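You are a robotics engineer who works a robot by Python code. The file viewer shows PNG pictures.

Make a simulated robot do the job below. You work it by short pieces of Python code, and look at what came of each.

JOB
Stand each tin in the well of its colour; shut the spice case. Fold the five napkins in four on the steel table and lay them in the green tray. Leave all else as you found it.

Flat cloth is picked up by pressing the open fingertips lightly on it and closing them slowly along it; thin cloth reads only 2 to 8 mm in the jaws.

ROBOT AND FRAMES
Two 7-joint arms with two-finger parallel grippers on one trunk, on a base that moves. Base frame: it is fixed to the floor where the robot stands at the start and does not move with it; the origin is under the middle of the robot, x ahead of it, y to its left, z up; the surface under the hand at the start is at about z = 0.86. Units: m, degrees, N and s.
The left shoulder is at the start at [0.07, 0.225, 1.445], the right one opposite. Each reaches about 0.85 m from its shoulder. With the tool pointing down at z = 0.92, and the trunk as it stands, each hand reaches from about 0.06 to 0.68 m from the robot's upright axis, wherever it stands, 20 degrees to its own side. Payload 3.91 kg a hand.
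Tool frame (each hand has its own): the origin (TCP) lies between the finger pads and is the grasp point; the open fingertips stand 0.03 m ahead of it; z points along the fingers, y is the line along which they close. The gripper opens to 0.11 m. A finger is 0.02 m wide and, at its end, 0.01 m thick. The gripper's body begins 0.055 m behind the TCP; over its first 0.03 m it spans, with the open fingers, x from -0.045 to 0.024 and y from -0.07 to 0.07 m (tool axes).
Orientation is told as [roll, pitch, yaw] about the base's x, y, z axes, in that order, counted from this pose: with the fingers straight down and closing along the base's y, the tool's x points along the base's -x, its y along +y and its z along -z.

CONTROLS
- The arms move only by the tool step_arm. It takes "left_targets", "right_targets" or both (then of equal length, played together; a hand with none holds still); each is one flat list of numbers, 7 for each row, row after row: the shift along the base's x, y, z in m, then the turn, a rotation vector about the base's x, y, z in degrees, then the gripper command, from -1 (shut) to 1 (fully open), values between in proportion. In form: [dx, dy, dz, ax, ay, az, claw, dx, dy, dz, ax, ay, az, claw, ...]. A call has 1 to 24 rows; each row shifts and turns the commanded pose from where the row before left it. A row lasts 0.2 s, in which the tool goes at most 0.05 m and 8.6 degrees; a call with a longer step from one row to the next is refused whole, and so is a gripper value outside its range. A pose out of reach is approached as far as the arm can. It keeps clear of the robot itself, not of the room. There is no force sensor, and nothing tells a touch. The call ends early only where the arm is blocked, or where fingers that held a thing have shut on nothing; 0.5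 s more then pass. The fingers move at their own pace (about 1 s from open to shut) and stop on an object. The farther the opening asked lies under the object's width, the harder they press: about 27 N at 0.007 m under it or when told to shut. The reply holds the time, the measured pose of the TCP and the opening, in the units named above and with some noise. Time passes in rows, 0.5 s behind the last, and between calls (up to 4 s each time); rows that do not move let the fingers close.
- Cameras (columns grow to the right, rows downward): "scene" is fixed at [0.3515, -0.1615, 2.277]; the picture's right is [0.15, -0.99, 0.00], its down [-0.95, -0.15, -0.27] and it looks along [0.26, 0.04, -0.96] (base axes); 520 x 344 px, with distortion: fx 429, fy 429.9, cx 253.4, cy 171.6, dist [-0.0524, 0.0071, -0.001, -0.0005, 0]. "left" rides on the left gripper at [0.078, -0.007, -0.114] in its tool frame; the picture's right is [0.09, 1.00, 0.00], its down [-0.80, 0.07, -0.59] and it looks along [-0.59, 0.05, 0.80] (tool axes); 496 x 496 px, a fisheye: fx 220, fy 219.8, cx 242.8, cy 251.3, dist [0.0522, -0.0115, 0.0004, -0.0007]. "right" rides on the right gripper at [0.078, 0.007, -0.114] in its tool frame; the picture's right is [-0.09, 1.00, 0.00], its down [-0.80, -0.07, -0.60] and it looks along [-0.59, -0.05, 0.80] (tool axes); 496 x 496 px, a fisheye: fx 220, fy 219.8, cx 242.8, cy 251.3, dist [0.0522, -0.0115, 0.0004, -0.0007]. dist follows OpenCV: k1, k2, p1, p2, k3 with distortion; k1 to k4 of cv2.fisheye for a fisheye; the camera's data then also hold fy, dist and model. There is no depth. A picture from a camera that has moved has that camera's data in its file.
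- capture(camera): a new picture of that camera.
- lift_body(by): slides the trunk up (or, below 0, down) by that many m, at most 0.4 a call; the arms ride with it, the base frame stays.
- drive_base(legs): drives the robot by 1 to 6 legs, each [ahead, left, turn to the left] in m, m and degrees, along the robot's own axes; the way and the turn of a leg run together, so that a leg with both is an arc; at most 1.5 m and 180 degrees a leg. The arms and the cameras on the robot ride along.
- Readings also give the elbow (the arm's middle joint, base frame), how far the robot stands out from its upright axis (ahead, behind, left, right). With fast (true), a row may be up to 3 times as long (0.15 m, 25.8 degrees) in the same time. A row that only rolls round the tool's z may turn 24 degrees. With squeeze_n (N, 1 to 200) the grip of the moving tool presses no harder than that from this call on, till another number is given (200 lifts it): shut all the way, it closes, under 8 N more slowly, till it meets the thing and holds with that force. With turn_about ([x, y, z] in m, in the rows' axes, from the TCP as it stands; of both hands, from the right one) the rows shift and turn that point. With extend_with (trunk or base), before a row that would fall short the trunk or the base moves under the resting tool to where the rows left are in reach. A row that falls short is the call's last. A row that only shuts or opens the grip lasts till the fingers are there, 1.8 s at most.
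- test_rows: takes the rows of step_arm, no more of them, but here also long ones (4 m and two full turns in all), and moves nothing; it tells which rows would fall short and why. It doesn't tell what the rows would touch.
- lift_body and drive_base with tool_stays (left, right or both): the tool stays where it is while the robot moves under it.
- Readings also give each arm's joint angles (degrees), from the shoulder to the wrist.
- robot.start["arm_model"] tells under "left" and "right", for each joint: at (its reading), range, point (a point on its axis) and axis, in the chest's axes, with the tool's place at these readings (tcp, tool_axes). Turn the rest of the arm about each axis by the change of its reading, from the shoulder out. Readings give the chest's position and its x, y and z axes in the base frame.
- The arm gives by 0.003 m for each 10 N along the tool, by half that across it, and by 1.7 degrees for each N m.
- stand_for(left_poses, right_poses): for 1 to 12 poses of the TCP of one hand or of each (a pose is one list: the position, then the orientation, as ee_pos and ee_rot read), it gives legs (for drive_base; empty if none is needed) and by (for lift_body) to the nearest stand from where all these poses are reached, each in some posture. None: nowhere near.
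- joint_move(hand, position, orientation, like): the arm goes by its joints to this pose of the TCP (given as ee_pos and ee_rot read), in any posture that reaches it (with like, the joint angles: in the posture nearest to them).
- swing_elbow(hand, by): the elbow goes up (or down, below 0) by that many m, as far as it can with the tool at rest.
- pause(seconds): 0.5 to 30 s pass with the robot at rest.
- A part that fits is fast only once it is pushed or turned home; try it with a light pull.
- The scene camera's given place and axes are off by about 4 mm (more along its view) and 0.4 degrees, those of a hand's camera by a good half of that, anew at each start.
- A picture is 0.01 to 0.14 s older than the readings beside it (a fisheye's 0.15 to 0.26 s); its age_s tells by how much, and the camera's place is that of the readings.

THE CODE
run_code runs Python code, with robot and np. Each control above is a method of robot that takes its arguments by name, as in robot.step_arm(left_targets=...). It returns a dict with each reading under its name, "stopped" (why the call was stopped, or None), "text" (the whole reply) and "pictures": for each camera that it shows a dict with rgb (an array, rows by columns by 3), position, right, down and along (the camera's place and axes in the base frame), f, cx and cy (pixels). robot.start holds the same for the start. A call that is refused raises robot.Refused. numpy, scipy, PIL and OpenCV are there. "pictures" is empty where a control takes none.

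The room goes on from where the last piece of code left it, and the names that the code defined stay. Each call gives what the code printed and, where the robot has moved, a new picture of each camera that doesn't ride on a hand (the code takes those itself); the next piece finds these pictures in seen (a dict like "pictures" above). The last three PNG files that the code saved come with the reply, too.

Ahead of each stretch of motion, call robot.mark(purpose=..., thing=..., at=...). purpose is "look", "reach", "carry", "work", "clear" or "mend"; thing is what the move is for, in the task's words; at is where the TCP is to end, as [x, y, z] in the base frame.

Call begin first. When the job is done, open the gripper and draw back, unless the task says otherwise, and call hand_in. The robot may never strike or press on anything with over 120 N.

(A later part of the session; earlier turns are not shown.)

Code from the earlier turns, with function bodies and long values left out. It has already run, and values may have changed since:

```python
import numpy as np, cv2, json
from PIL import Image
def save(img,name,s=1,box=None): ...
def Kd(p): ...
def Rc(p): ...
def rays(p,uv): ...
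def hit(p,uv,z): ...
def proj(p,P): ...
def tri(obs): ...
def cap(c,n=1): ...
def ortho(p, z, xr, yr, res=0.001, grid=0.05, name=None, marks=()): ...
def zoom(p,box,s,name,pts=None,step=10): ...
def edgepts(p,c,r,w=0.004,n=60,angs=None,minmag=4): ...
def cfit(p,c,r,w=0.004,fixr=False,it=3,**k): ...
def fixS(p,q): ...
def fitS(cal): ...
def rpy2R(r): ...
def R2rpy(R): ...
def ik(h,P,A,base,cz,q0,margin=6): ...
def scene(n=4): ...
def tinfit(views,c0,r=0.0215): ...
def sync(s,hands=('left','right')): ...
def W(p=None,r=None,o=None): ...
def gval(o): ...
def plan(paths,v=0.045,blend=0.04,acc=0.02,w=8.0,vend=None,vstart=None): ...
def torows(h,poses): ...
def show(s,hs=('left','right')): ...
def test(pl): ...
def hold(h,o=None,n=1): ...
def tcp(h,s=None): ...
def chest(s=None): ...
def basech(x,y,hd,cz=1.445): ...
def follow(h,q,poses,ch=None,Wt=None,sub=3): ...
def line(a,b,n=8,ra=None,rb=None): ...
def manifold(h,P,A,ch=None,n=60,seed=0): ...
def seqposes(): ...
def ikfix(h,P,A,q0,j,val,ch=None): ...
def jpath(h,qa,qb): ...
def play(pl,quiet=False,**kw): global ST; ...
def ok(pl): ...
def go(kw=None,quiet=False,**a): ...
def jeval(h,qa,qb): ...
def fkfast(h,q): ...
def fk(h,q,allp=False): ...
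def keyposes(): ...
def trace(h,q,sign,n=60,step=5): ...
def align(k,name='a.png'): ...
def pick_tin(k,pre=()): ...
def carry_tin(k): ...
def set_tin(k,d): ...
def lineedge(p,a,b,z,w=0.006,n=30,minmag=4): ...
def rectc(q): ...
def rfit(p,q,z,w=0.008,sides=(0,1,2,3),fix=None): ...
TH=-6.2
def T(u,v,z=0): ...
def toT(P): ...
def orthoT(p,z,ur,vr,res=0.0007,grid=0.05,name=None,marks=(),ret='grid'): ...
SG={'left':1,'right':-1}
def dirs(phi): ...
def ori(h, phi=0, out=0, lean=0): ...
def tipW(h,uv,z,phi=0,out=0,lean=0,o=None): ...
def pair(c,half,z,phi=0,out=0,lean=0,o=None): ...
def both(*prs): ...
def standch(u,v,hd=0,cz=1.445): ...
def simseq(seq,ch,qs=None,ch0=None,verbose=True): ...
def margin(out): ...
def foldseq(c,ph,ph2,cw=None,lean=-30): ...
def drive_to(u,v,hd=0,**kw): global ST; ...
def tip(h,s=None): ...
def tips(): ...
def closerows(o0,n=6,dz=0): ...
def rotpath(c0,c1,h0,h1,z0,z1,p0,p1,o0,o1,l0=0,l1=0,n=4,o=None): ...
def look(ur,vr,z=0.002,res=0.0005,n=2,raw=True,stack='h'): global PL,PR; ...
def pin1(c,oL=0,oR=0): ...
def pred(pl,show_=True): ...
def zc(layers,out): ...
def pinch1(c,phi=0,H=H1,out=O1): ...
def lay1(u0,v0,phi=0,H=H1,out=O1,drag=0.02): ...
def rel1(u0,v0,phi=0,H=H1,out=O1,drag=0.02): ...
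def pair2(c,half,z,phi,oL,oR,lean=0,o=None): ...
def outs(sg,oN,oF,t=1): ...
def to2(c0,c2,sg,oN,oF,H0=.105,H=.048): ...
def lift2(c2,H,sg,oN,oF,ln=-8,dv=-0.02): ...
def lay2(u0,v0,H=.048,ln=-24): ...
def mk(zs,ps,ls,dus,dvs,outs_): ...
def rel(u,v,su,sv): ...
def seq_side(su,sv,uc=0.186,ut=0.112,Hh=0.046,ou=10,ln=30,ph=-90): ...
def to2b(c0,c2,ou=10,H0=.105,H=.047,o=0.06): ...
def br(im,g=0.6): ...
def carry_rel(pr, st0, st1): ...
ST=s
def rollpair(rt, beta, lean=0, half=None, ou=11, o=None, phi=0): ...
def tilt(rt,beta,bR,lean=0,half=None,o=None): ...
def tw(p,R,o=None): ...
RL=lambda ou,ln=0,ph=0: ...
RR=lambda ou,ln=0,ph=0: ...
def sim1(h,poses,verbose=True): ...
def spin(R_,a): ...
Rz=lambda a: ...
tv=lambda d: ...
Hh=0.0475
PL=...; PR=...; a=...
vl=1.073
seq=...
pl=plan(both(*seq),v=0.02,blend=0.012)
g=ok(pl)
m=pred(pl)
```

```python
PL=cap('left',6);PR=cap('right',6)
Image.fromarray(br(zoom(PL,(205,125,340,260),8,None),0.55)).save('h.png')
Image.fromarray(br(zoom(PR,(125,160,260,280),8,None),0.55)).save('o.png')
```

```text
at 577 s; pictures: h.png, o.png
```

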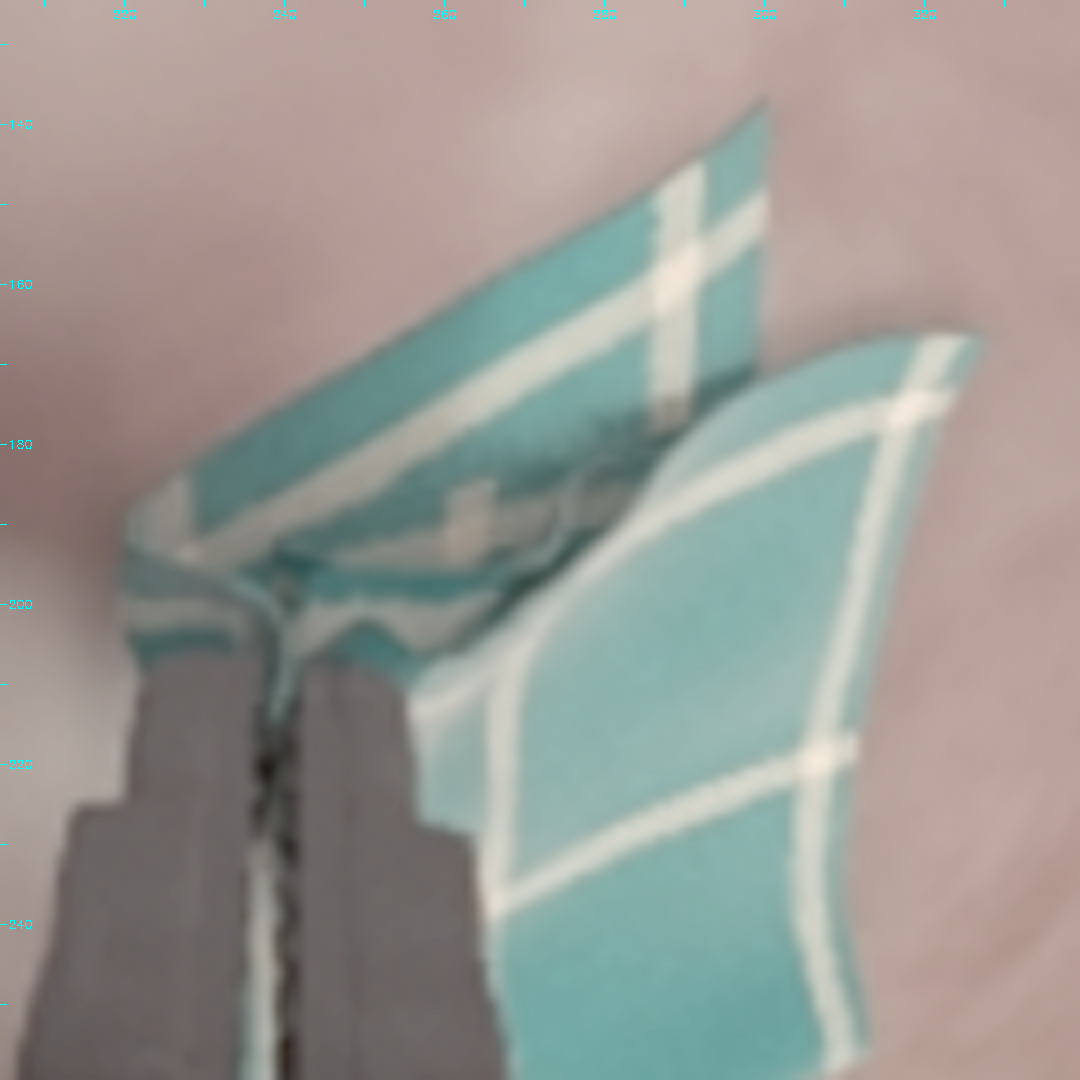

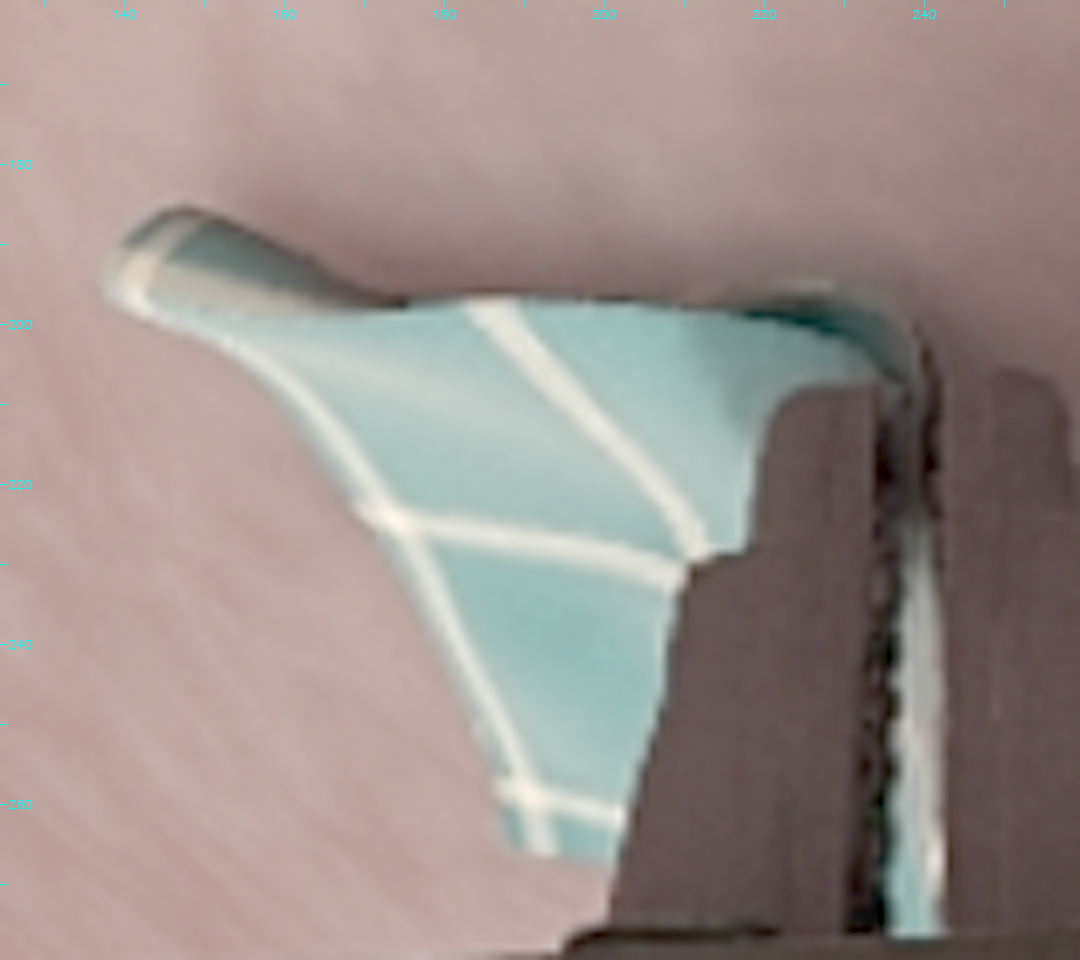

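```python
am=robot.start['arm_model']
for h in SG:
    m=am[h]
    try: print(h,[j['range'] for j in m['joints']])
    except Exception as e: print(h,str(m)[:900])
print(ST['left_elbow'],ST['right_elbow'],ST['chest position'],ST['trunk travel left (down, up)'],ST['stands out'])
base=[pair((0.13,vl),Hh,.02,0,11,-30),pair((0.17,vl),Hh,.13,0,11,-15)]
for ph_,c_,ln in [(0,(0.17,vl),15),(0,(0.17,vl),25),(-90,(0.13,1.03),15),(-90,(0.13,1.03),25),(-45,(0.15,1.03),20)]:
    print('phi',ph_,'lean',ln)
    o=simseq(base+[pair(c_,Hh,.12,ph_,11,0),pair(c_,Hh,.03,ph_,11,ln)],chest(),verbose=False)
    for h in SG:
        q=o[h][-1];tr=trace(h,q,1,30,4)
        print('  ',h,q.round(0),'-> trace j5',tr[::5,4].round(0),'j2',tr[::5,1].round(0),'j1',tr[::5,0].round(0),'j3',tr[::5,2].round(0))
```

```text
left {'at': [98.33, 46.98, -114.99, 103.5, -70.27, 1.08, 145.51], 'range': [[-66.0, 170.0], [-23.0, 147.0], [-147.0, 147.0], [2.0, 144.0], [-84.0, 84.0], [-115.0, 115.0], [-172.0, 172.0]], 'point': [[0.064, 0.1539, 0.0006], [0.064, 0.2239, 0.0006], [0.1247, 0.2897, 0.0098], [0.2808, 0.4308, 0.0249], [0.4514, 0.2222, -0.0699], [0.453, 0.2231, -0.1449], [0.4534, 0.2231, -0.1999]], 'axis': [[0.0, -1.0, -0.0008], [-0.149, -0.0008, 0.9888], [-0.6747, -0.731, -0.1022], [-0.1704, 0.289, -0.9421], [-0.8237, -0.5665, -0.0248], [-0.5666, 0.824, -0.0032], [-0.0067, -0.0007, 1.0]], 'slides': [False, False, False, False, False, False, False], 'tcp': [0.4543, 0.2232, -0.3349], 'tool_axes': [[-1.0, -0.0003, -0.0067], [-0.0003, 1.0, 0.0007], [0.0067, 0.0007, -1.0]]}
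right {'at': [17.85, -4.7, 1.41, 82.25, -26.63, -101.01, 26.36], 'range': [[-66.0, 170.0], [-23.0, 147.0], [-147.0, 147.0], [2.0, 144.0], [-84.0, 84.0], [-115.0, 115.0], [-172.0, 172.0]], 'point': [[0.064, -0.1561, 0.0003], [0.064, -0.2261, 0.0003], [0.0918, -0.2187, -0.085], [0.1758, -0.2018, -0.2777], [0.4598, -0.2039, -0.2466], [0.5257, -0.1713, -0.2318], [0.5261, -0.1713, -0.2868]], 'axis': [[0.0, -1.0, -0.0008], [-0.9506, 0.0002, -0.3105], [0.3095, 0.0828, -0.9473], [0.002, -0.9963, -0.0864], [0.1785, 0.0853, -0.9802], [0.4428, -0.8966, 0.0026], [0.0073, 0.0008, -1.0]], 'slides': [False, False, False, False, False, False, False], 'tcp': [0.5271, -0.1712, -0.4218], 'tool_axes': [[-1.0, 0.0013, -0.0073], [0.0013, 1.0, 0.0008], [0.0073, 0.0008, -1.0]]}
[0.568, 0.973, 1.27] [0.578, 0.199, 1.269] [0.3288, 0.5619, 1.4421] [-0.937, 0.003] [0.37, 0.26, 0.51, 0.41]
phi 0 lean 15
   left [ 49.  27. -77.  71. -75. -13.  37.] -> trace j5 [-75. -68. -61. -52. -43. -32.] j2 [27. 27. 27. 24. 21. 16.] j1 [49. 56. 64. 72. 79. 85.] j3 [ -77.  -91. -105. -118. -130. -141.]
   right [ 48.  12. -76.  61. -75. -18.  42.] -> trace j5 [-75. -70. -63. -55. -45. -34.] j2 [12. 12. 12. 10.  7.  3.] j1 [48. 55. 62. 69. 76. 81.] j3 [ -76.  -89. -102. -114. -126. -137.]
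phi 0 lean 25
   left [ 52.  18. -79.  53. -82.  -4.  32.] -> trace j5 [-82. -76. -68. -60. -49. -38.] j2 [18. 19. 18. 17. 15. 11.] j1 [52. 58. 65. 71. 76. 81.] j3 [ -79.  -93. -106. -118. -130. -140.]
   right [ 53.   2. -77.  40. -81.  -8.  35.] -> trace j5 [-81. -77. -70. -62. -52. -41.] j2 [ 2.  3.  3.  3.  1. -1.] j1 [53. 57. 62. 67. 72. 77.] j3 [ -77.  -90. -103. -115. -126. -136.]
phi -90 lean 15
   left [  60.  -12. -103.   39.  -83.  -13.  -33.] -> trace j5 [-83. -78. -72. -64. -54. -43.] j2 [-12. -13. -15. -18. -22. -25.] j1 [60. 65. 70. 75. 79. 83.] j3 [-103. -115. -127. -138. -148. -157.]
   right [ 25.  33. -78. 104. -38. -52. 120.] -> trace j5 [-38. -37. -33. -28. -20. -11.] j2 [33. 31. 28. 24. 19. 14.] j1 [ 25.  15.   5.  -4. -11. -17.] j3 [-78. -66. -56. -48. -41. -37.]
phi -90 lean 25
   left [  59.  -26. -113.   19.  -87.   -8.  -35.] -> trace j5 [-87. -84. -80. -73. -63. -52.] j2 [-26. -26. -27. -29. -31. -34.] j1 [59. 62. 66. 70. 75. 79.] j3 [-113. -125. -137. -147. -156. -164.]
   right [ 26.  39. -81. 105. -26. -39. 114.] -> trace j5 [-26. -23. -20. -15. -11.  -5.] j2 [39. 39. 37. 32. 26. 17.] j1 [26. 37. 49. 59. 69. 77.] j3 [ -81.  -95. -108. -121. -133. -144.]
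phi -45 lean 20
   left [ 59.  -6. -93.  31. -85.  -7.  -5.] -> trace j5 [-85. -81. -75. -67. -57. -46.] j2 [ -6.  -6.  -7.  -8. -10. -12.] j1 [59. 63. 67. 72. 76. 80.] j3 [ -93. -106. -118. -130. -140. -149.]
   right [ 30.  32. -65.  90. -62. -26.  80.] -> trace j5 [-62. -56. -50. -43. -35. -26.] j2 [32. 34. 35. 33. 30. 25.] j1 [30. 39. 49. 59. 68. 76.] j3 [ -65.  -79.  -92. -106. -119. -131.]
at 577 s; pictures: none, as the robot has not moved
```

```python
robot.mark(purpose='mend',thing='teal napkin (even out the layers)',at=[float(x) for x in T(0.22,vl,0.05)])
seq=[pair((0.14,vl),Hh,.07,0,11,-24),pair((0.11,vl),Hh,.125,0,11,-14),pair((0.065,vl),Hh,.136,0,11,-8)]
pl=plan(both(*seq),v=0.022,blend=0.03,vstart=0.004,acc=0.01)
g=ok(pl);m=pred(pl);print(g,m)
o=simseq(seq+[pair((0.075,vl),Hh,.114,0,11,-3),pair((0.135,vl),Hh,.09,0,11,6),pair((0.18,vl),Hh,.055,0,11,14),pair((0.222,vl),Hh,.02,0,11,18)],chest())
```

```text
pred left min [  39.   48. -105.  109.  -68.  -50.    6.] max [ 43.  52. -80. 128.   5. -42.  60.]
  pred right min [  43.   26. -118.  102.  -82.  -58.   36.] max [ 53.  31. -80. 117. -11. -49.  77.]
True 1.8892124172648437
[[  41.   52.  -93.  115.  -21.  -50.   21.   49.   31. -100.  107.  -34.  -57.   42.]
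 [  42.   51.  -80.  123.  -59.  -45.   49.   42.   29.  -79.  113.  -72.  -53.   64.]
 [  42.   51.  -79.  128.  -68.  -42.   60.   41.   27.  -78.  117.  -83.  -50.   76.]
 [  42.   48.  -78.  120.  -69.  -36.   57.   41.   27.  -76.  110.  -80.  -44.   69.]
 [  48.   39.  -76.   99.  -74.  -22.   51.   45.   22.  -72.   90.  -80.  -30.   57.]
 [  51.   28.  -78.   74.  -76.  -12.   40.   49.   13.  -73.   64.  -79.  -20.   43.]
 [  55.   15.  -81.   45.  -76.   -5.   27.   55.   -2.  -76.   28.  -76.  -11.   26.]]
at 577 s; pictures: scene
```

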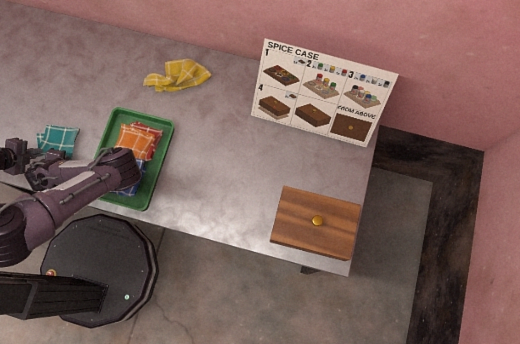

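```python
seq=[pair((0.14,vl),Hh,.07,0,11,-25),pair((0.11,vl-0.003),Hh,.122,0,11,-17),pair((0.068,vl-0.006),Hh,.132,0,11,-12)]
pl=plan(both(*seq),v=0.022,blend=0.03,vstart=0.004,acc=0.01)
g=ok(pl);m=pred(pl);print(g,m)
if g and m>2:
    play(pl)
    print(tips())
    PL=cap('left',3);PR=cap('right',3)
    a=np.hstack([br(zoom(PL,(170,110,310,250),5.5,None),0.6),br(zoom(PR,(170,110,310,250),5.5,None),0.6)])
    Image.fromarray(a).save('h.png')
```

```text
pred left min [  39.   48. -105.  109.  -63.  -51.    6.] max [ 41.  53. -81. 128.   5. -48.  56.]
  pred right min [  41.   26. -117.  102.  -78.  -58.   36.] max [ 53.  32. -81. 119. -11. -54.  74.]
True 5.683415063076652
rows 9 t 579.3
  left pos [0.6206, 0.6288, 1.0208] rot [12.3, -10.6, -98.5] open 0.0023 err mm [ 1.1  0.8 -0. ] q [42.2, 51.1, -82.7, 129.3, -62.5, -48.6, 57.2]
  right pos [0.6096, 0.5229, 1.0203] rot [-12.2, -10.6, 86.0] open 0.0041 err mm [ 1.6  0.7 -0.5] q [45.4, 28.8, -85.0, 119.4, -76.8, -53.2, 76.4]
tips {'left': ([0.0691, 1.1155, 0.132], 0.0023), 'right': ([0.0695, 1.0203, 0.1315], 0.0041)}
None
at 581 s; pictures: scene, h.png
```

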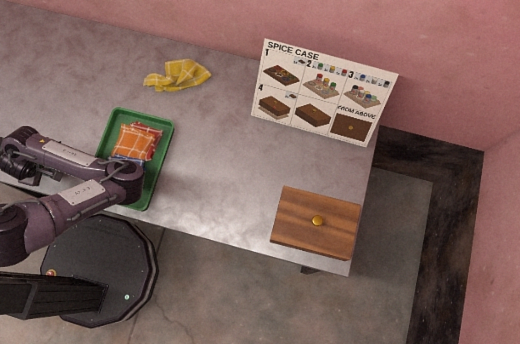

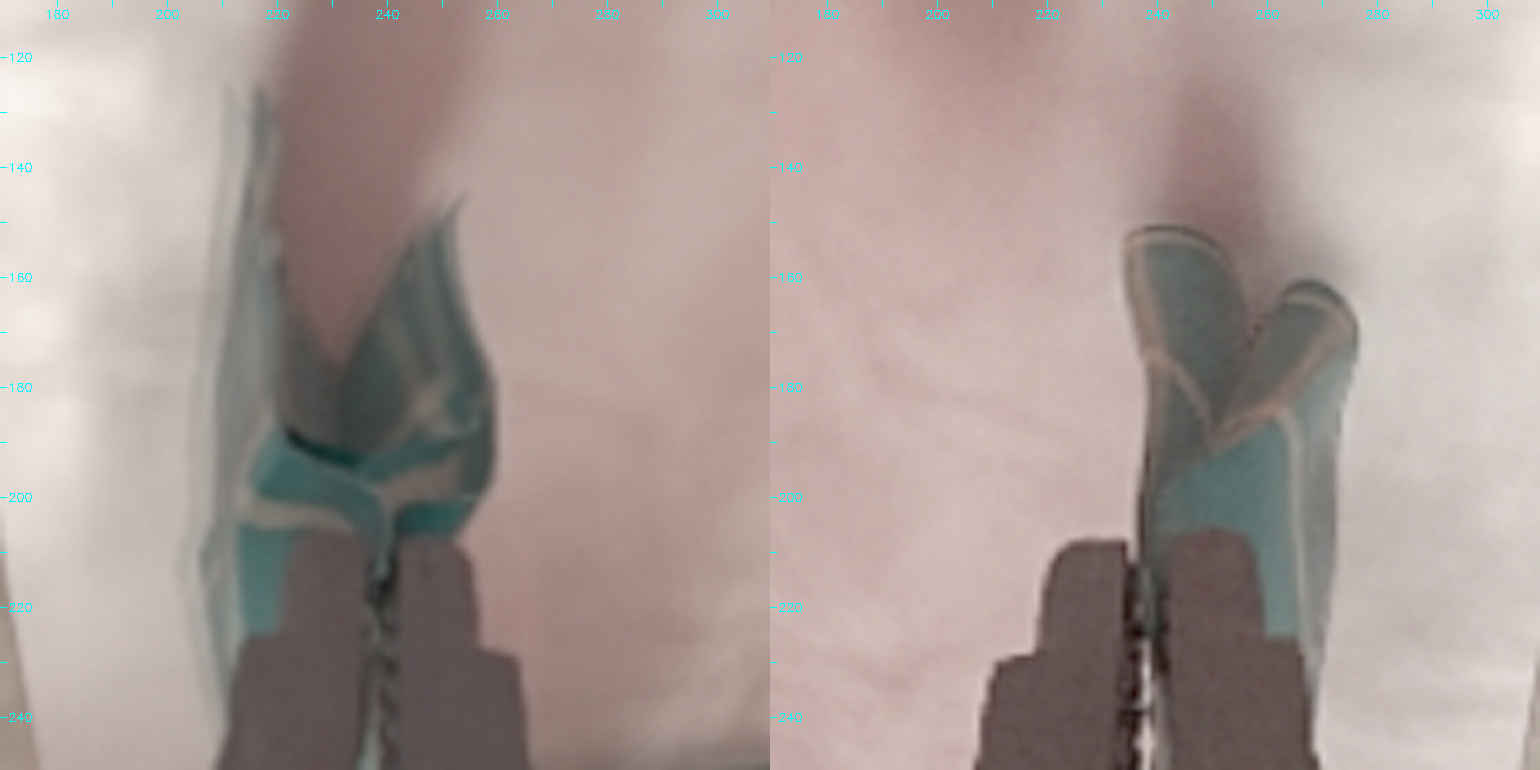

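```python
vl=1.067
seq=[pair((0.076,vl),Hh,.112,0,11,-8),pair((0.133,vl),Hh,.088,0,11,3),pair((0.177,vl),Hh,.055,0,11,12),pair((0.215,vl),Hh,.02,0,11,17)]
pl=plan(both(*seq),v=0.02,blend=0.012)
g=ok(pl);m=pred(pl);print(g,m)
if g and m>2:
    play(pl)
    print(tips())
    look((0.05,0.27),(0.96,1.20),res=0.0004)
    S=scene(6);orthoT(S,0.004,(0.02,0.30),(0.94,1.22),0.0005,name='s.png')
```

```text
pred left min [ 43.  17. -82.  50. -75. -44.  30.] max [ 55.  50. -79. 124. -62.  -5.  55.]
  pred right min [ 45.   3. -84.  39. -75. -49.  33.] max [ 55.  29. -79. 115. -72.  -7.  71.]
True 9.177664857780826
rows 11 t 584.3
  left pos [0.7822, 0.6107, 0.9086] rot [-17.2, -10.7, -93.1] open 0.0023 err mm [1.9 0.2 0.4] q [54.0, 18.1, -81.2, 53.3, -74.9, -6.7, 30.9]
  right pos [0.7703, 0.5054, 0.9072] rot [16.9, -10.4, 80.7] open 0.0041 err mm [ 1.5  0.7 -1. ] q [55.6, 4.8, -84.6, 43.9, -72.8, -6.3, 35.8]
tips {'left': ([0.2169, 1.1148, 0.0204], 0.0023), 'right': ([0.2166, 1.0203, 0.019], 0.0041)}
None
at 584 s; pictures: scene, o.png, h.png, s.png
```

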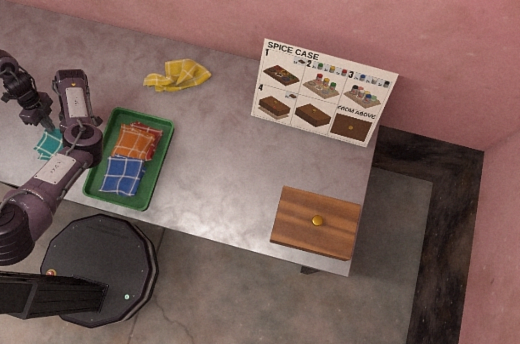

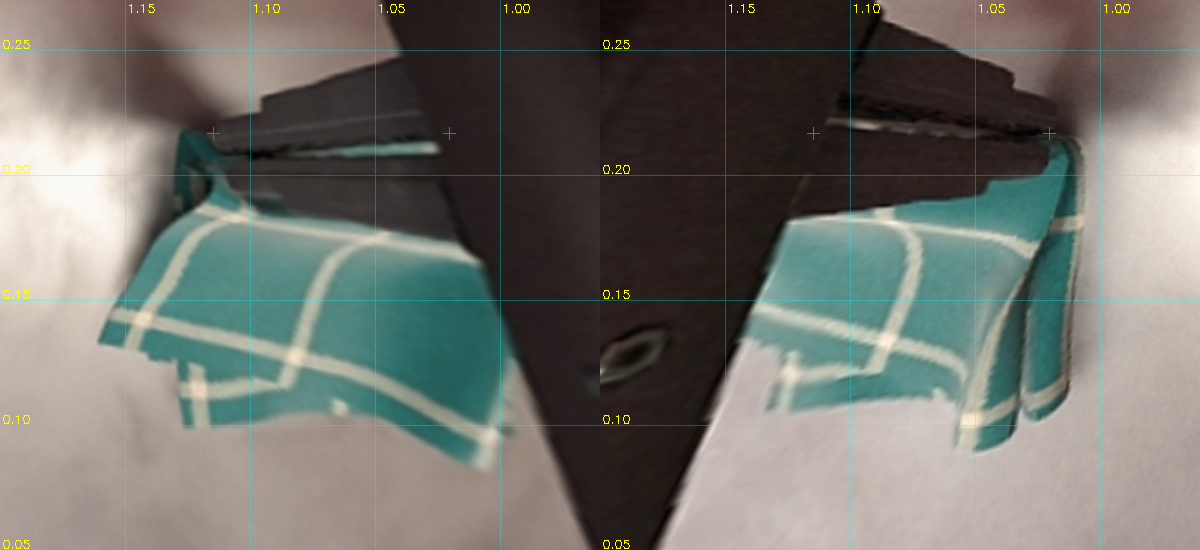

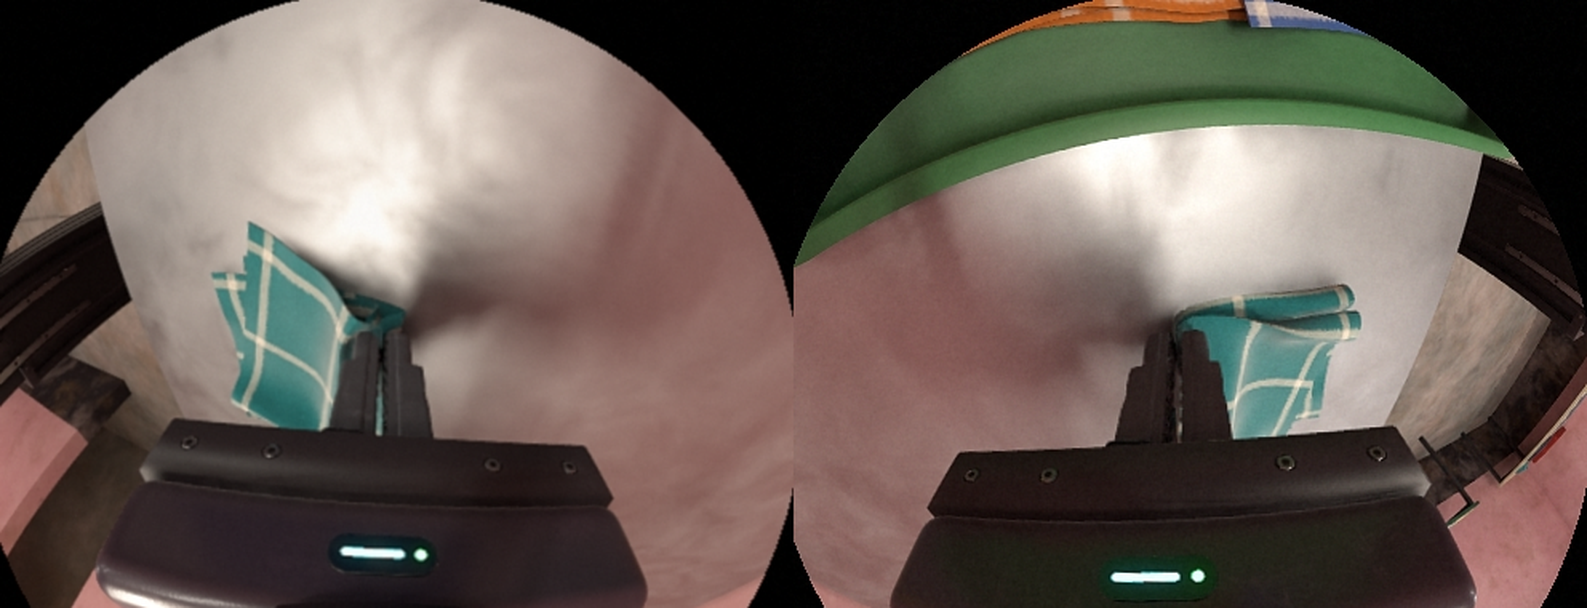

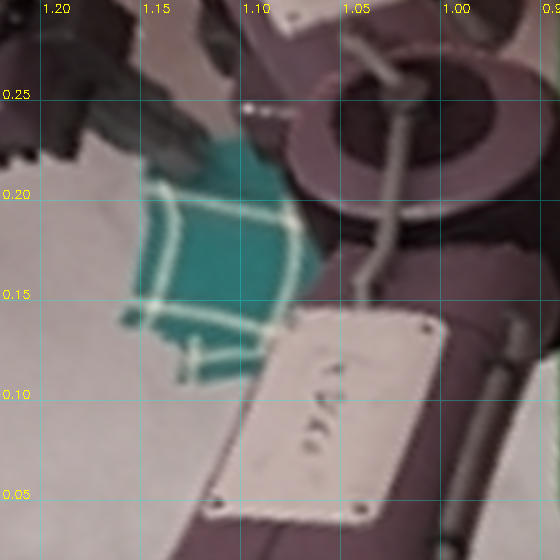

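```python
vt=0.806
def trayseq(vt):
    return [pair((0.18,1.06),Hh,.075,0,11,8),pair((0.135,1.03),Hh,.15,0,11,-6),pair((0.075,0.88),Hh,.165,0,11,-14),pair((0.055,vt),Hh,.155,0,11,-14),pair((0.064,vt),Hh,.126,0,11,-10),pair((0.096,vt),Hh,.102,0,11,-2),pair((0.136,vt),Hh,.07,0,11,7),pair((0.173,vt),Hh,.036,0,11,13),pair((0.2,vt),Hh,.04,0,11,13),pair((0.2,vt),Hh,.08,0,11,3)]
o=simseq(trayseq(vt),chest())
S=scene(8)
Image.fromarray(br(orthoT(S,0.008,(0.42,0.66),(0.60,0.92),0.0003),0.8)).save('s.png')
```

```text
[[ 51.  32. -77.  85. -74. -18.  46.  53.  21. -81.  79. -74. -19.  52.]
 [ 51.  38. -77. 114. -77. -34.  65.  53.  35. -79. 113. -77. -34.  68.]
 [ 53.   6. -87. 107. -89. -51.  94.  42.  78. -80. 138. -49. -36.  40.]
 [ 52.  -9. -90.  93. -87. -53.  94.  37.  95. -83. 138. -33. -25.  23.]
 [ 50.  -6. -90.  88. -78. -50.  83.  38.  88. -82. 130. -38. -24.  25.]
 [ 51.  -5. -86.  78. -73. -39.  71.  42.  76. -79. 118. -53. -17.  31.]
 [ 52. -10. -84.  57. -71. -26.  57.  46.  62. -78.  98. -65. -10.  30.]
 [ 55. -24. -85.  20. -68. -12.  39.  50.  49. -80.  77. -70.  -4.  24.]
 [ 46. -24. -38.  18. -59. -55.   6.  53.  45. -80.  70. -72.  -3.  21.]
 [ 39. -15. -49.  47. -68. -58.  26.  51.  57. -77.  90. -66.  -9.  26.]]
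at 584 s; pictures: s.png
```

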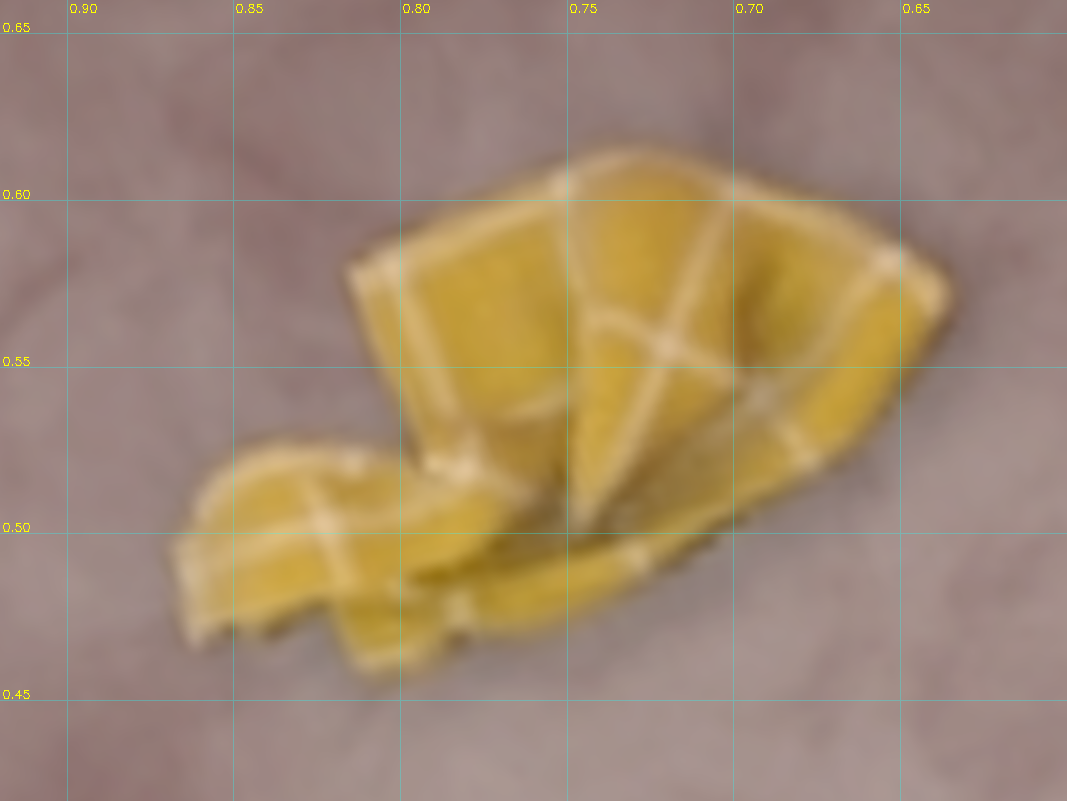

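```python
st0=(-0.2265,1.021,0);st1=(-0.2265,0.785,0)
print(toT(np.array(ST['robot x, y, heading'][:2])),ST['robot x, y, heading'][2]-TH)
robot.mark(purpose='carry',thing='teal napkin',at=[float(x) for x in T(0.173,vt,0.066)])
vrel=vt+st0[1]-st1[1]
seq=[pair((0.185,1.062),Hh,.07,0,11,9),pair((0.15,1.052),Hh,.135,0,11,-4),pair((0.10,vrel),Hh,.168,0,11,-13)]
pl=plan(both(*seq),v=0.024,blend=0.03,vstart=0.004,acc=0.01)
g=ok(pl);m=pred(pl);print(g,m)
o=simseq(seq+trayseq(vrel)[3:],chest())
```

```text
[-0.2263  1.0207] 0.20000000000000018
  pred left min [ 49.  20. -81.  57. -76. -44.  33.] max [ 54.  43. -76. 127. -74.  -8.  70.]
  pred right min [ 53.   7. -84.  48. -80. -45.  38.] max [ 55.  34. -80. 123. -73.  -7.  79.]
True 4.235257489978267
[[ 52.  31. -78.  82. -74. -17.  44.  54.  19. -81.  76. -74. -18.  50.]
 [ 51.  40. -76. 110. -74. -30.  58.  54.  30. -80. 105. -76. -32.  65.]
 [ 49.  43. -79. 127. -76. -44.  70.  53.  34. -83. 123. -80. -45.  79.]
 [ 45.  44. -83. 132. -73. -53.  71.  49.  33. -88. 128. -80. -53.  83.]
 [ 43.  44. -83. 126. -67. -48.  63.  48.  35. -87. 122. -71. -49.  72.]
 [ 46.  41. -81. 113. -69. -35.  59.  49.  33. -85. 110. -70. -36.  65.]
 [ 48.  33. -80.  94. -72. -23.  51.  51.  27. -83.  91. -71. -23.  56.]
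 [ 50.  25. -80.  73. -73. -14.  42.  52.  19. -83.  70. -71. -14.  46.]
 [ 53.  21. -80.  66. -74. -12.  39.  55.  16. -83.  63. -72. -11.  42.]
 [ 53.  30. -79.  86. -71. -21.  46.  55.  25. -82.  83. -70. -21.  50.]]
at 584 s; pictures: scene
```

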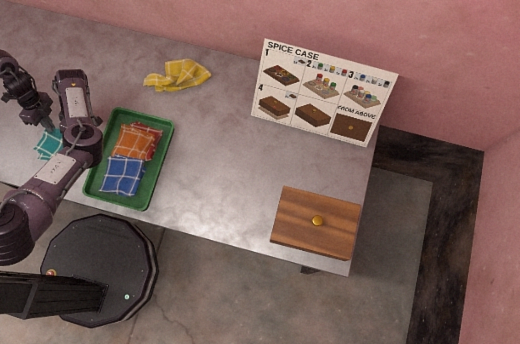

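```python
seq=[pair((0.185,1.062),Hh,.07,0,11,8),pair((0.14,1.052),Hh,.135,0,11,-7),pair((0.062,vrel),Hh,.16,0,11,-16)]
pl=plan(both(*seq),v=0.024,blend=0.03,vstart=0.004,acc=0.01)
g=ok(pl);m=pred(pl);print(g,m)
if g and m>2:
    play(pl,True)
    drive_to(*st1)
    print(tips())
    PL=cap('left',2);PR=cap('right',2);save(br(np.hstack([PL['rgb'][:400],PR['rgb'][:400]]),0.8),'h.png',1.6)
    S=scene(6);orthoT(S,0.015,(-0.02,0.38),(0.66,0.98),0.0005,name='s.png',marks=[tip(h) for h in SG])
```

```text
pred left min [ 45.  20. -83.  57. -75. -54.  33.] max [ 54.  45. -77. 133. -71.  -8.  71.]
  pred right min [ 50.   7. -88.  48. -80. -55.  38.] max [ 55.  33. -81. 128. -73.  -8.  84.]
True 3.6373208856695385
base [-0.226  0.787] 0.0 None t 590.0
tips {'left': ([0.0635, 0.8492, 0.1609], 0.0023), 'right': ([0.0625, 0.7547, 0.1599], 0.0041)}
None
at 590 s; pictures: scene, h.png, s.png
```

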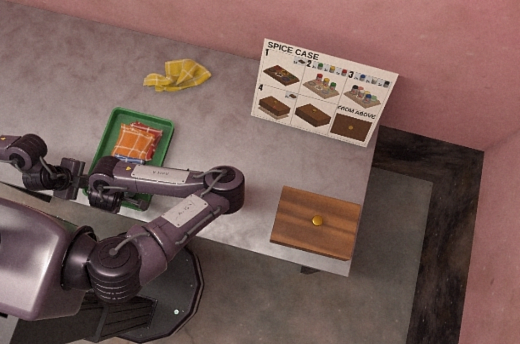

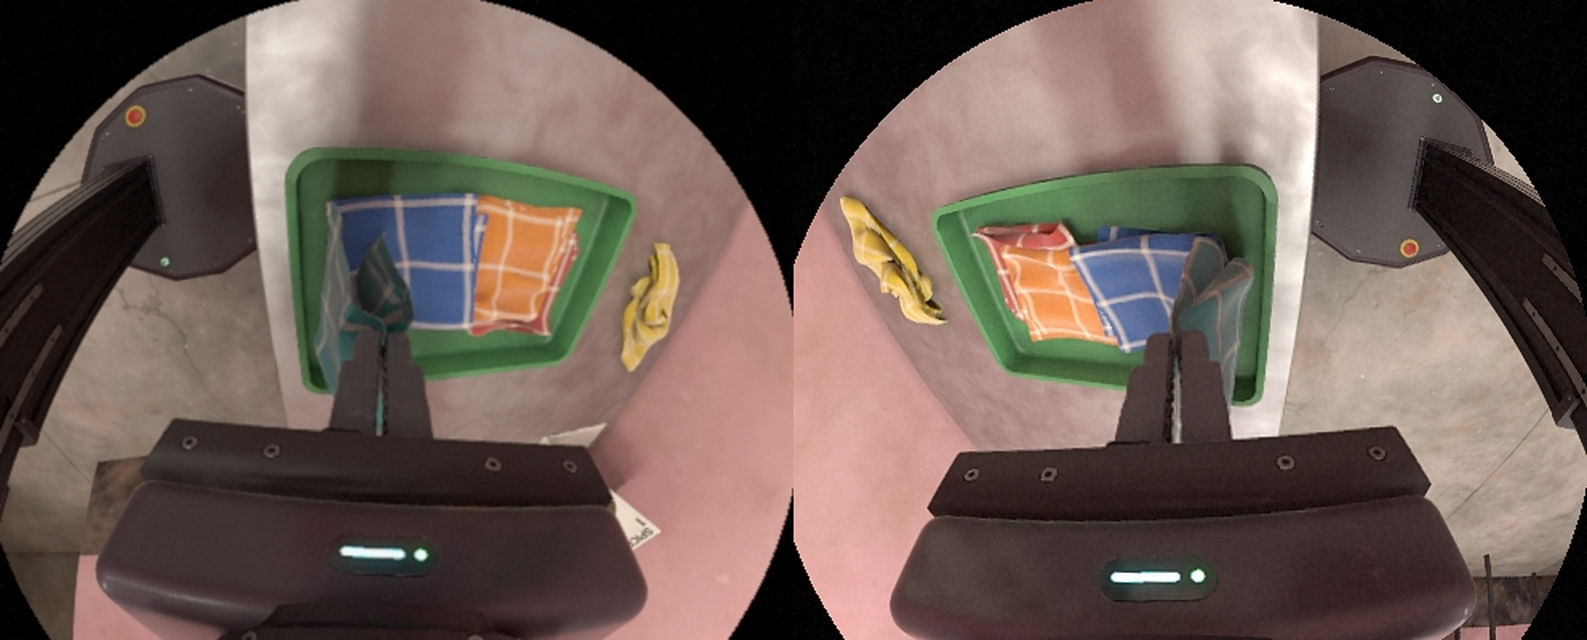

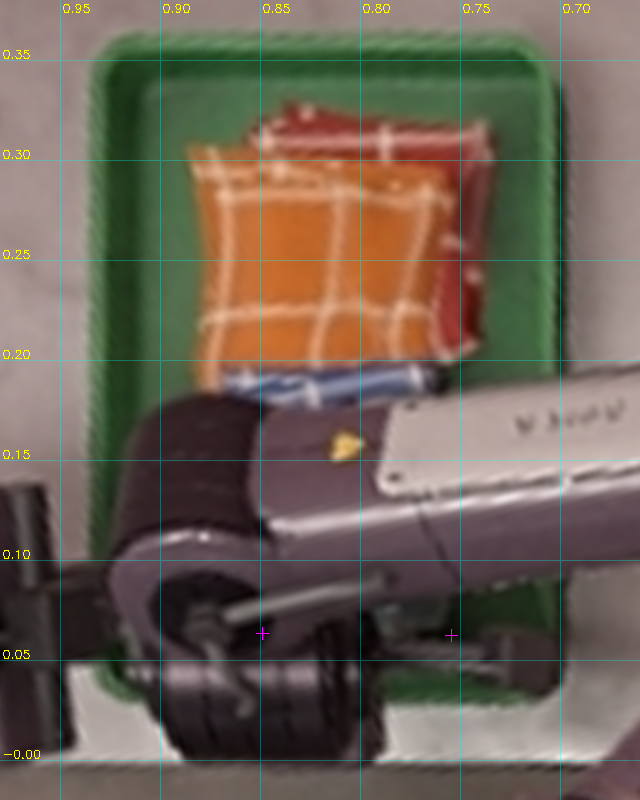

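```python
vt=0.807
seq=[pair((0.062,vt),Hh,.136,0,11,-13),pair((0.071,vt),Hh,.121,0,11,-9),pair((0.103,vt),Hh,.10,0,11,0),pair((0.143,vt),Hh,.068,0,11,10),pair((0.179,vt),Hh,.036,0,11,17)]
pl=plan(both(*seq),v=0.018,blend=0.012)
g=ok(pl);m=pred(pl);print(g,m)
if g and m>2:
    play(pl)
    print(tips())
    look((0.02,0.24),(0.70,0.94),z=0.018,res=0.0004)
    S=scene(6);orthoT(S,0.018,(-0.0,0.38),(0.66,0.98),0.0005,name='s.png',marks=[tip(h) for h in SG])
```

```text
pred left min [ 44.  21. -84.  65. -75. -52.  39.] max [ 53.  46. -80. 130. -65.  -9.  65.]
  pred right min [ 59.  14. -99.  63. -69. -49.  48.] max [ 60.  32. -95. 126. -64.   0.  83.]
True 9.026873838799332
rows 12 t 592.9
  left pos [0.7163, 0.357, 0.9238] rot [-17.1, -10.6, -92.8] open 0.0023 err mm [-0.1  1.1 -0.4] q [51.5, 22.7, -80.4, 67.8, -75.1, -10.6, 40.4]
  right pos [0.7044, 0.2517, 0.9243] rot [17.0, -10.6, 81.0] open 0.0041 err mm [-0.5  1.6  0.1] q [59.4, 15.6, -94.5, 65.8, -68.6, -1.8, 48.5]
tips {'left': ([0.1789, 0.8555, 0.0356], 0.0023), 'right': ([0.1784, 0.761, 0.0361], 0.0041)}
None
at 593 s; pictures: scene, o.png, h.png, s.png
```

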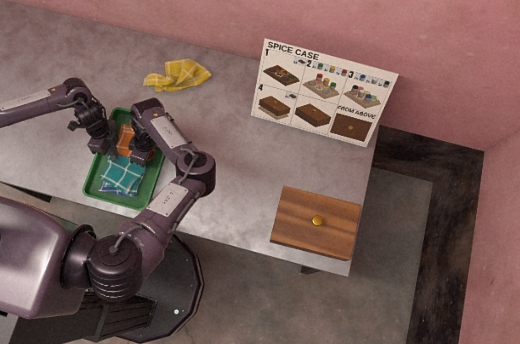

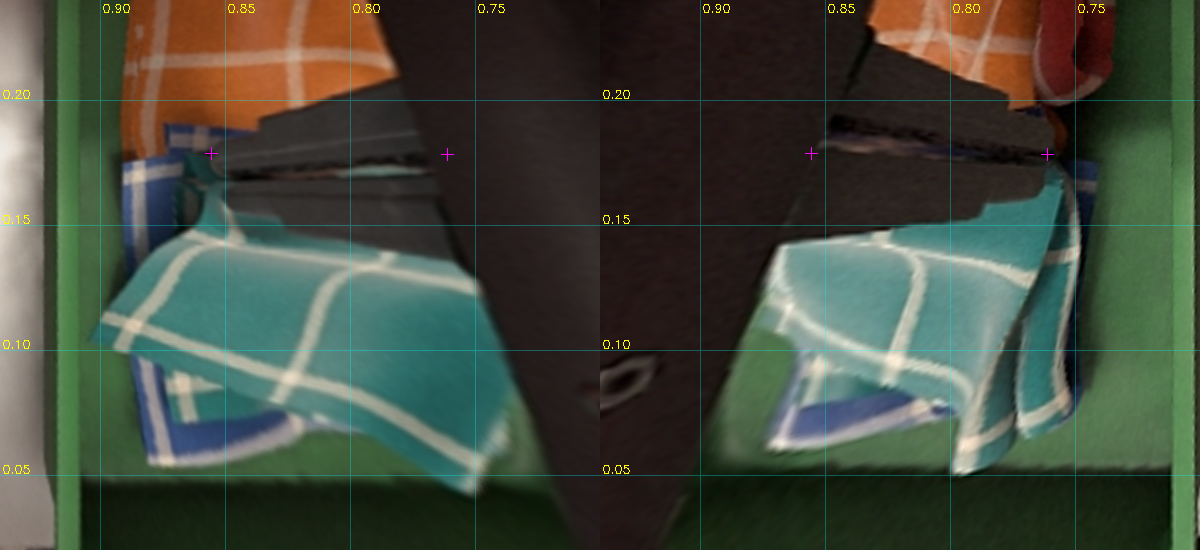

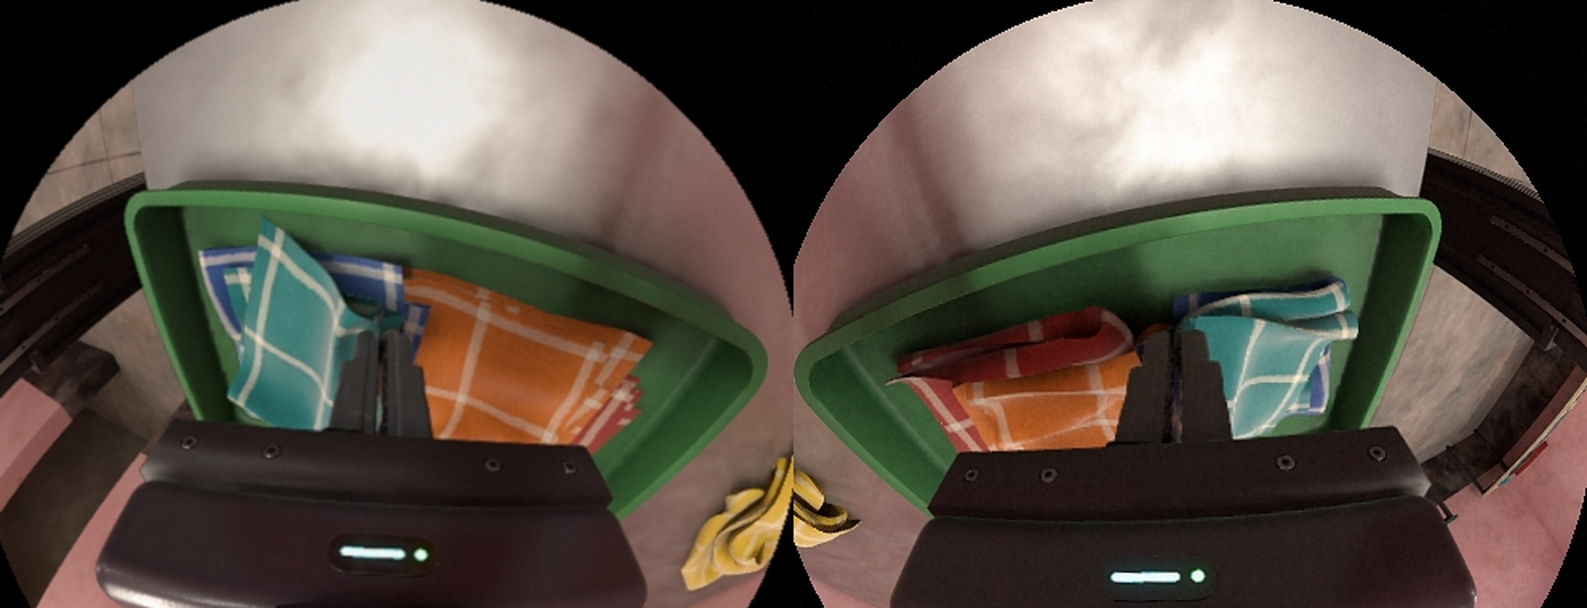

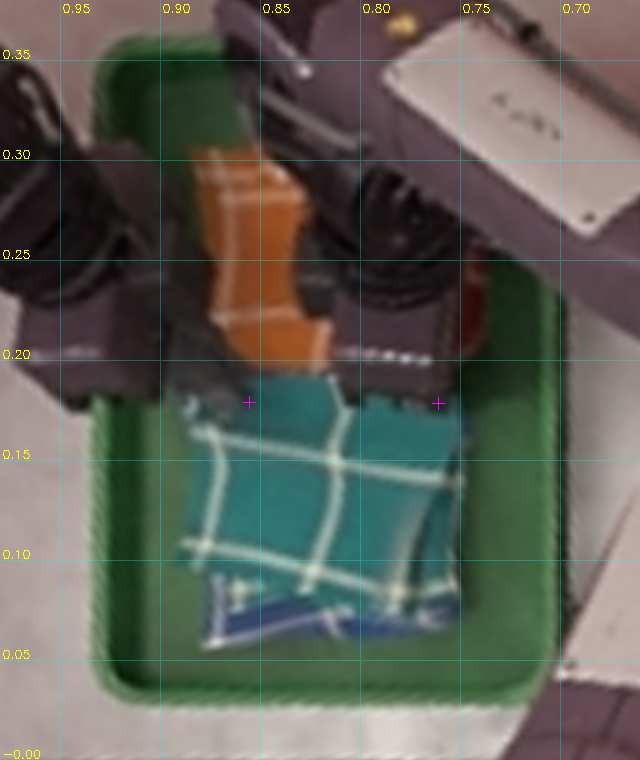

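```python
robot.mark(purpose='clear',thing='teal napkin',at=[float(x) for x in T(0.21,vt,0.12)])
play({h:hold(h,0.016,1)+hold(h,0.028,1) for h in SG},True)
print(tips())
PL=cap('left',3);PR=cap('right',3)
a=np.hstack([br(zoom(PL,(115,120,295,280),4.4,None),0.6),br(zoom(PR,(195,120,375,280),4.4,None),0.6)])
Image.fromarray(a).save('h.png')
S=scene(6);orthoT(S,0.018,(-0.0,0.28),(0.66,0.98),0.0005,name='s.png',marks=[tip(h) for h in SG]);
```

```text
tips {'left': ([0.1796, 0.8553, 0.0357], 0.0283), 'right': ([0.179, 0.7611, 0.0356], 0.0283)}
None
at 594 s; pictures: scene, h.png, s.png
```

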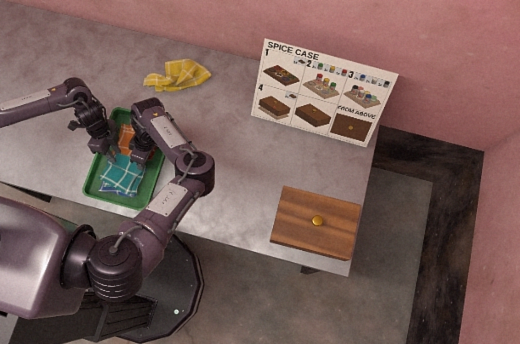

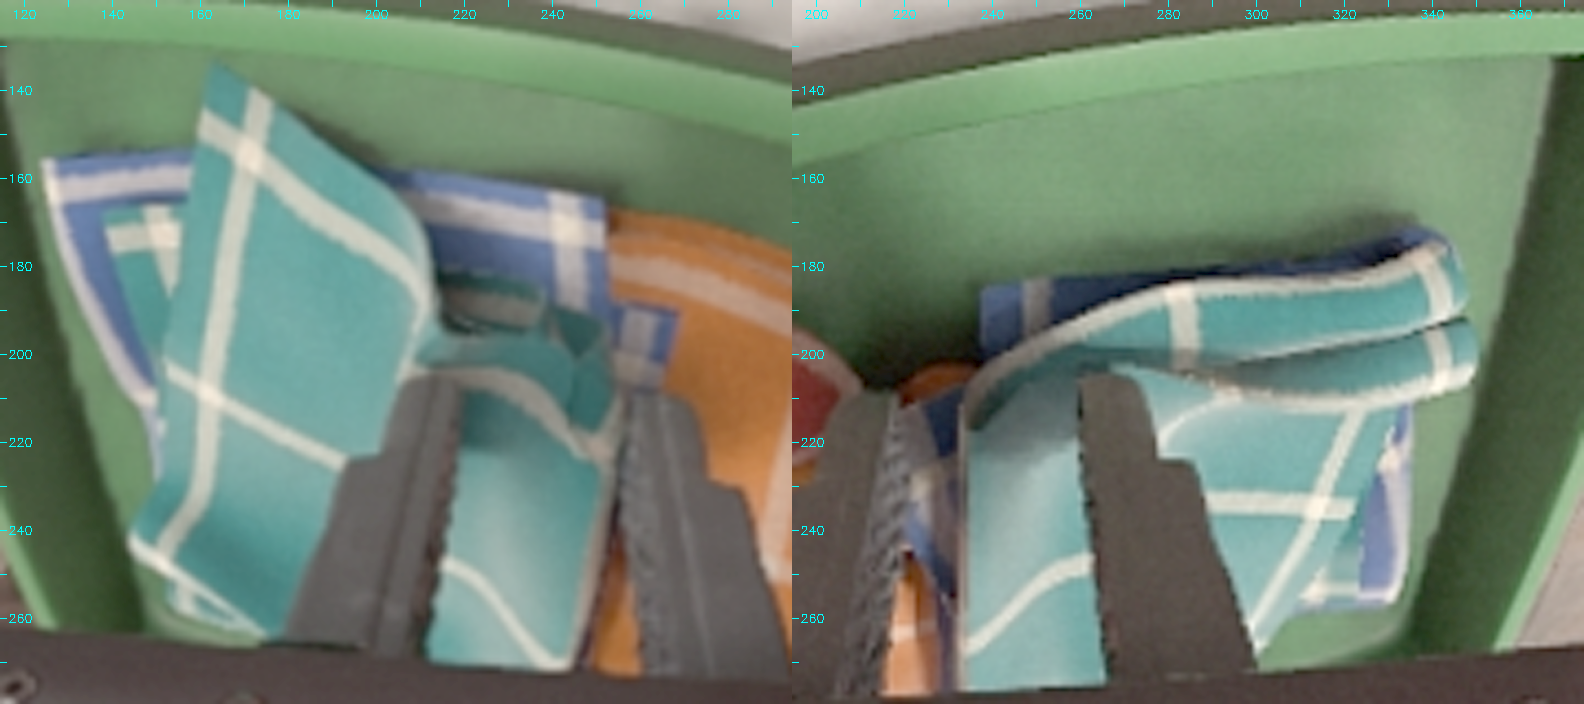

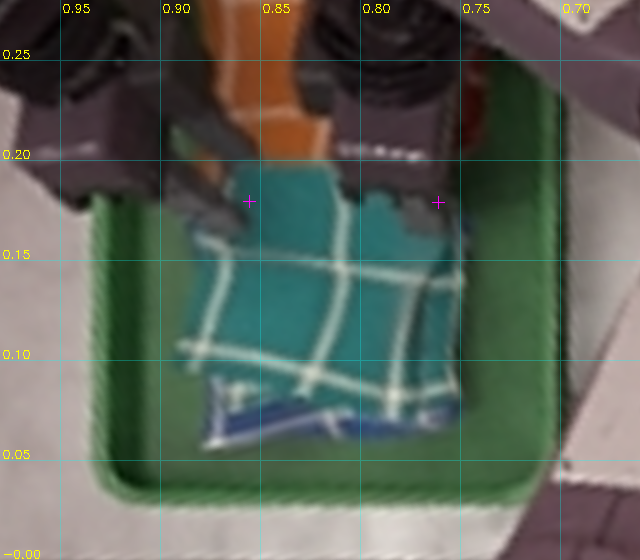

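```python
seq=[pair((0.191,vt),Hh,.041,0,11,17),pair((0.207,vt),Hh+0.002,.062,0,11,14),pair((0.19,vt+0.003),Hh+0.012,.095,0,9,6)]
pl=plan(both(*seq),v=0.02,blend=0.012)
g=ok(pl);m=pred(pl);print(g,m)
if g and m>2:
    play(pl,True)
    print(tips())
    look((0.02,0.26),(0.70,0.94),z=0.022,res=0.0004)
    S=scene(6);orthoT(S,0.02,(-0.0,0.28),(0.66,0.98),0.0005,name='s.png',marks=[tip(h) for h in SG])
```

```text
pred left min [ 53.  20. -80.  63. -77. -19.  39.] max [ 55.  32. -78.  88. -76.  -9.  49.]
  pred right min [ 61.  14. -94.  61. -70. -13.  47.] max [ 64.  24. -92.  85. -70.   0.  58.]
True 7.38856358973878
tips {'left': ([0.1898, 0.8706, 0.0942], 0.0283), 'right': ([0.1897, 0.7514, 0.0951], 0.0283)}
None
at 597 s; pictures: scene, o.png, h.png, s.png
```

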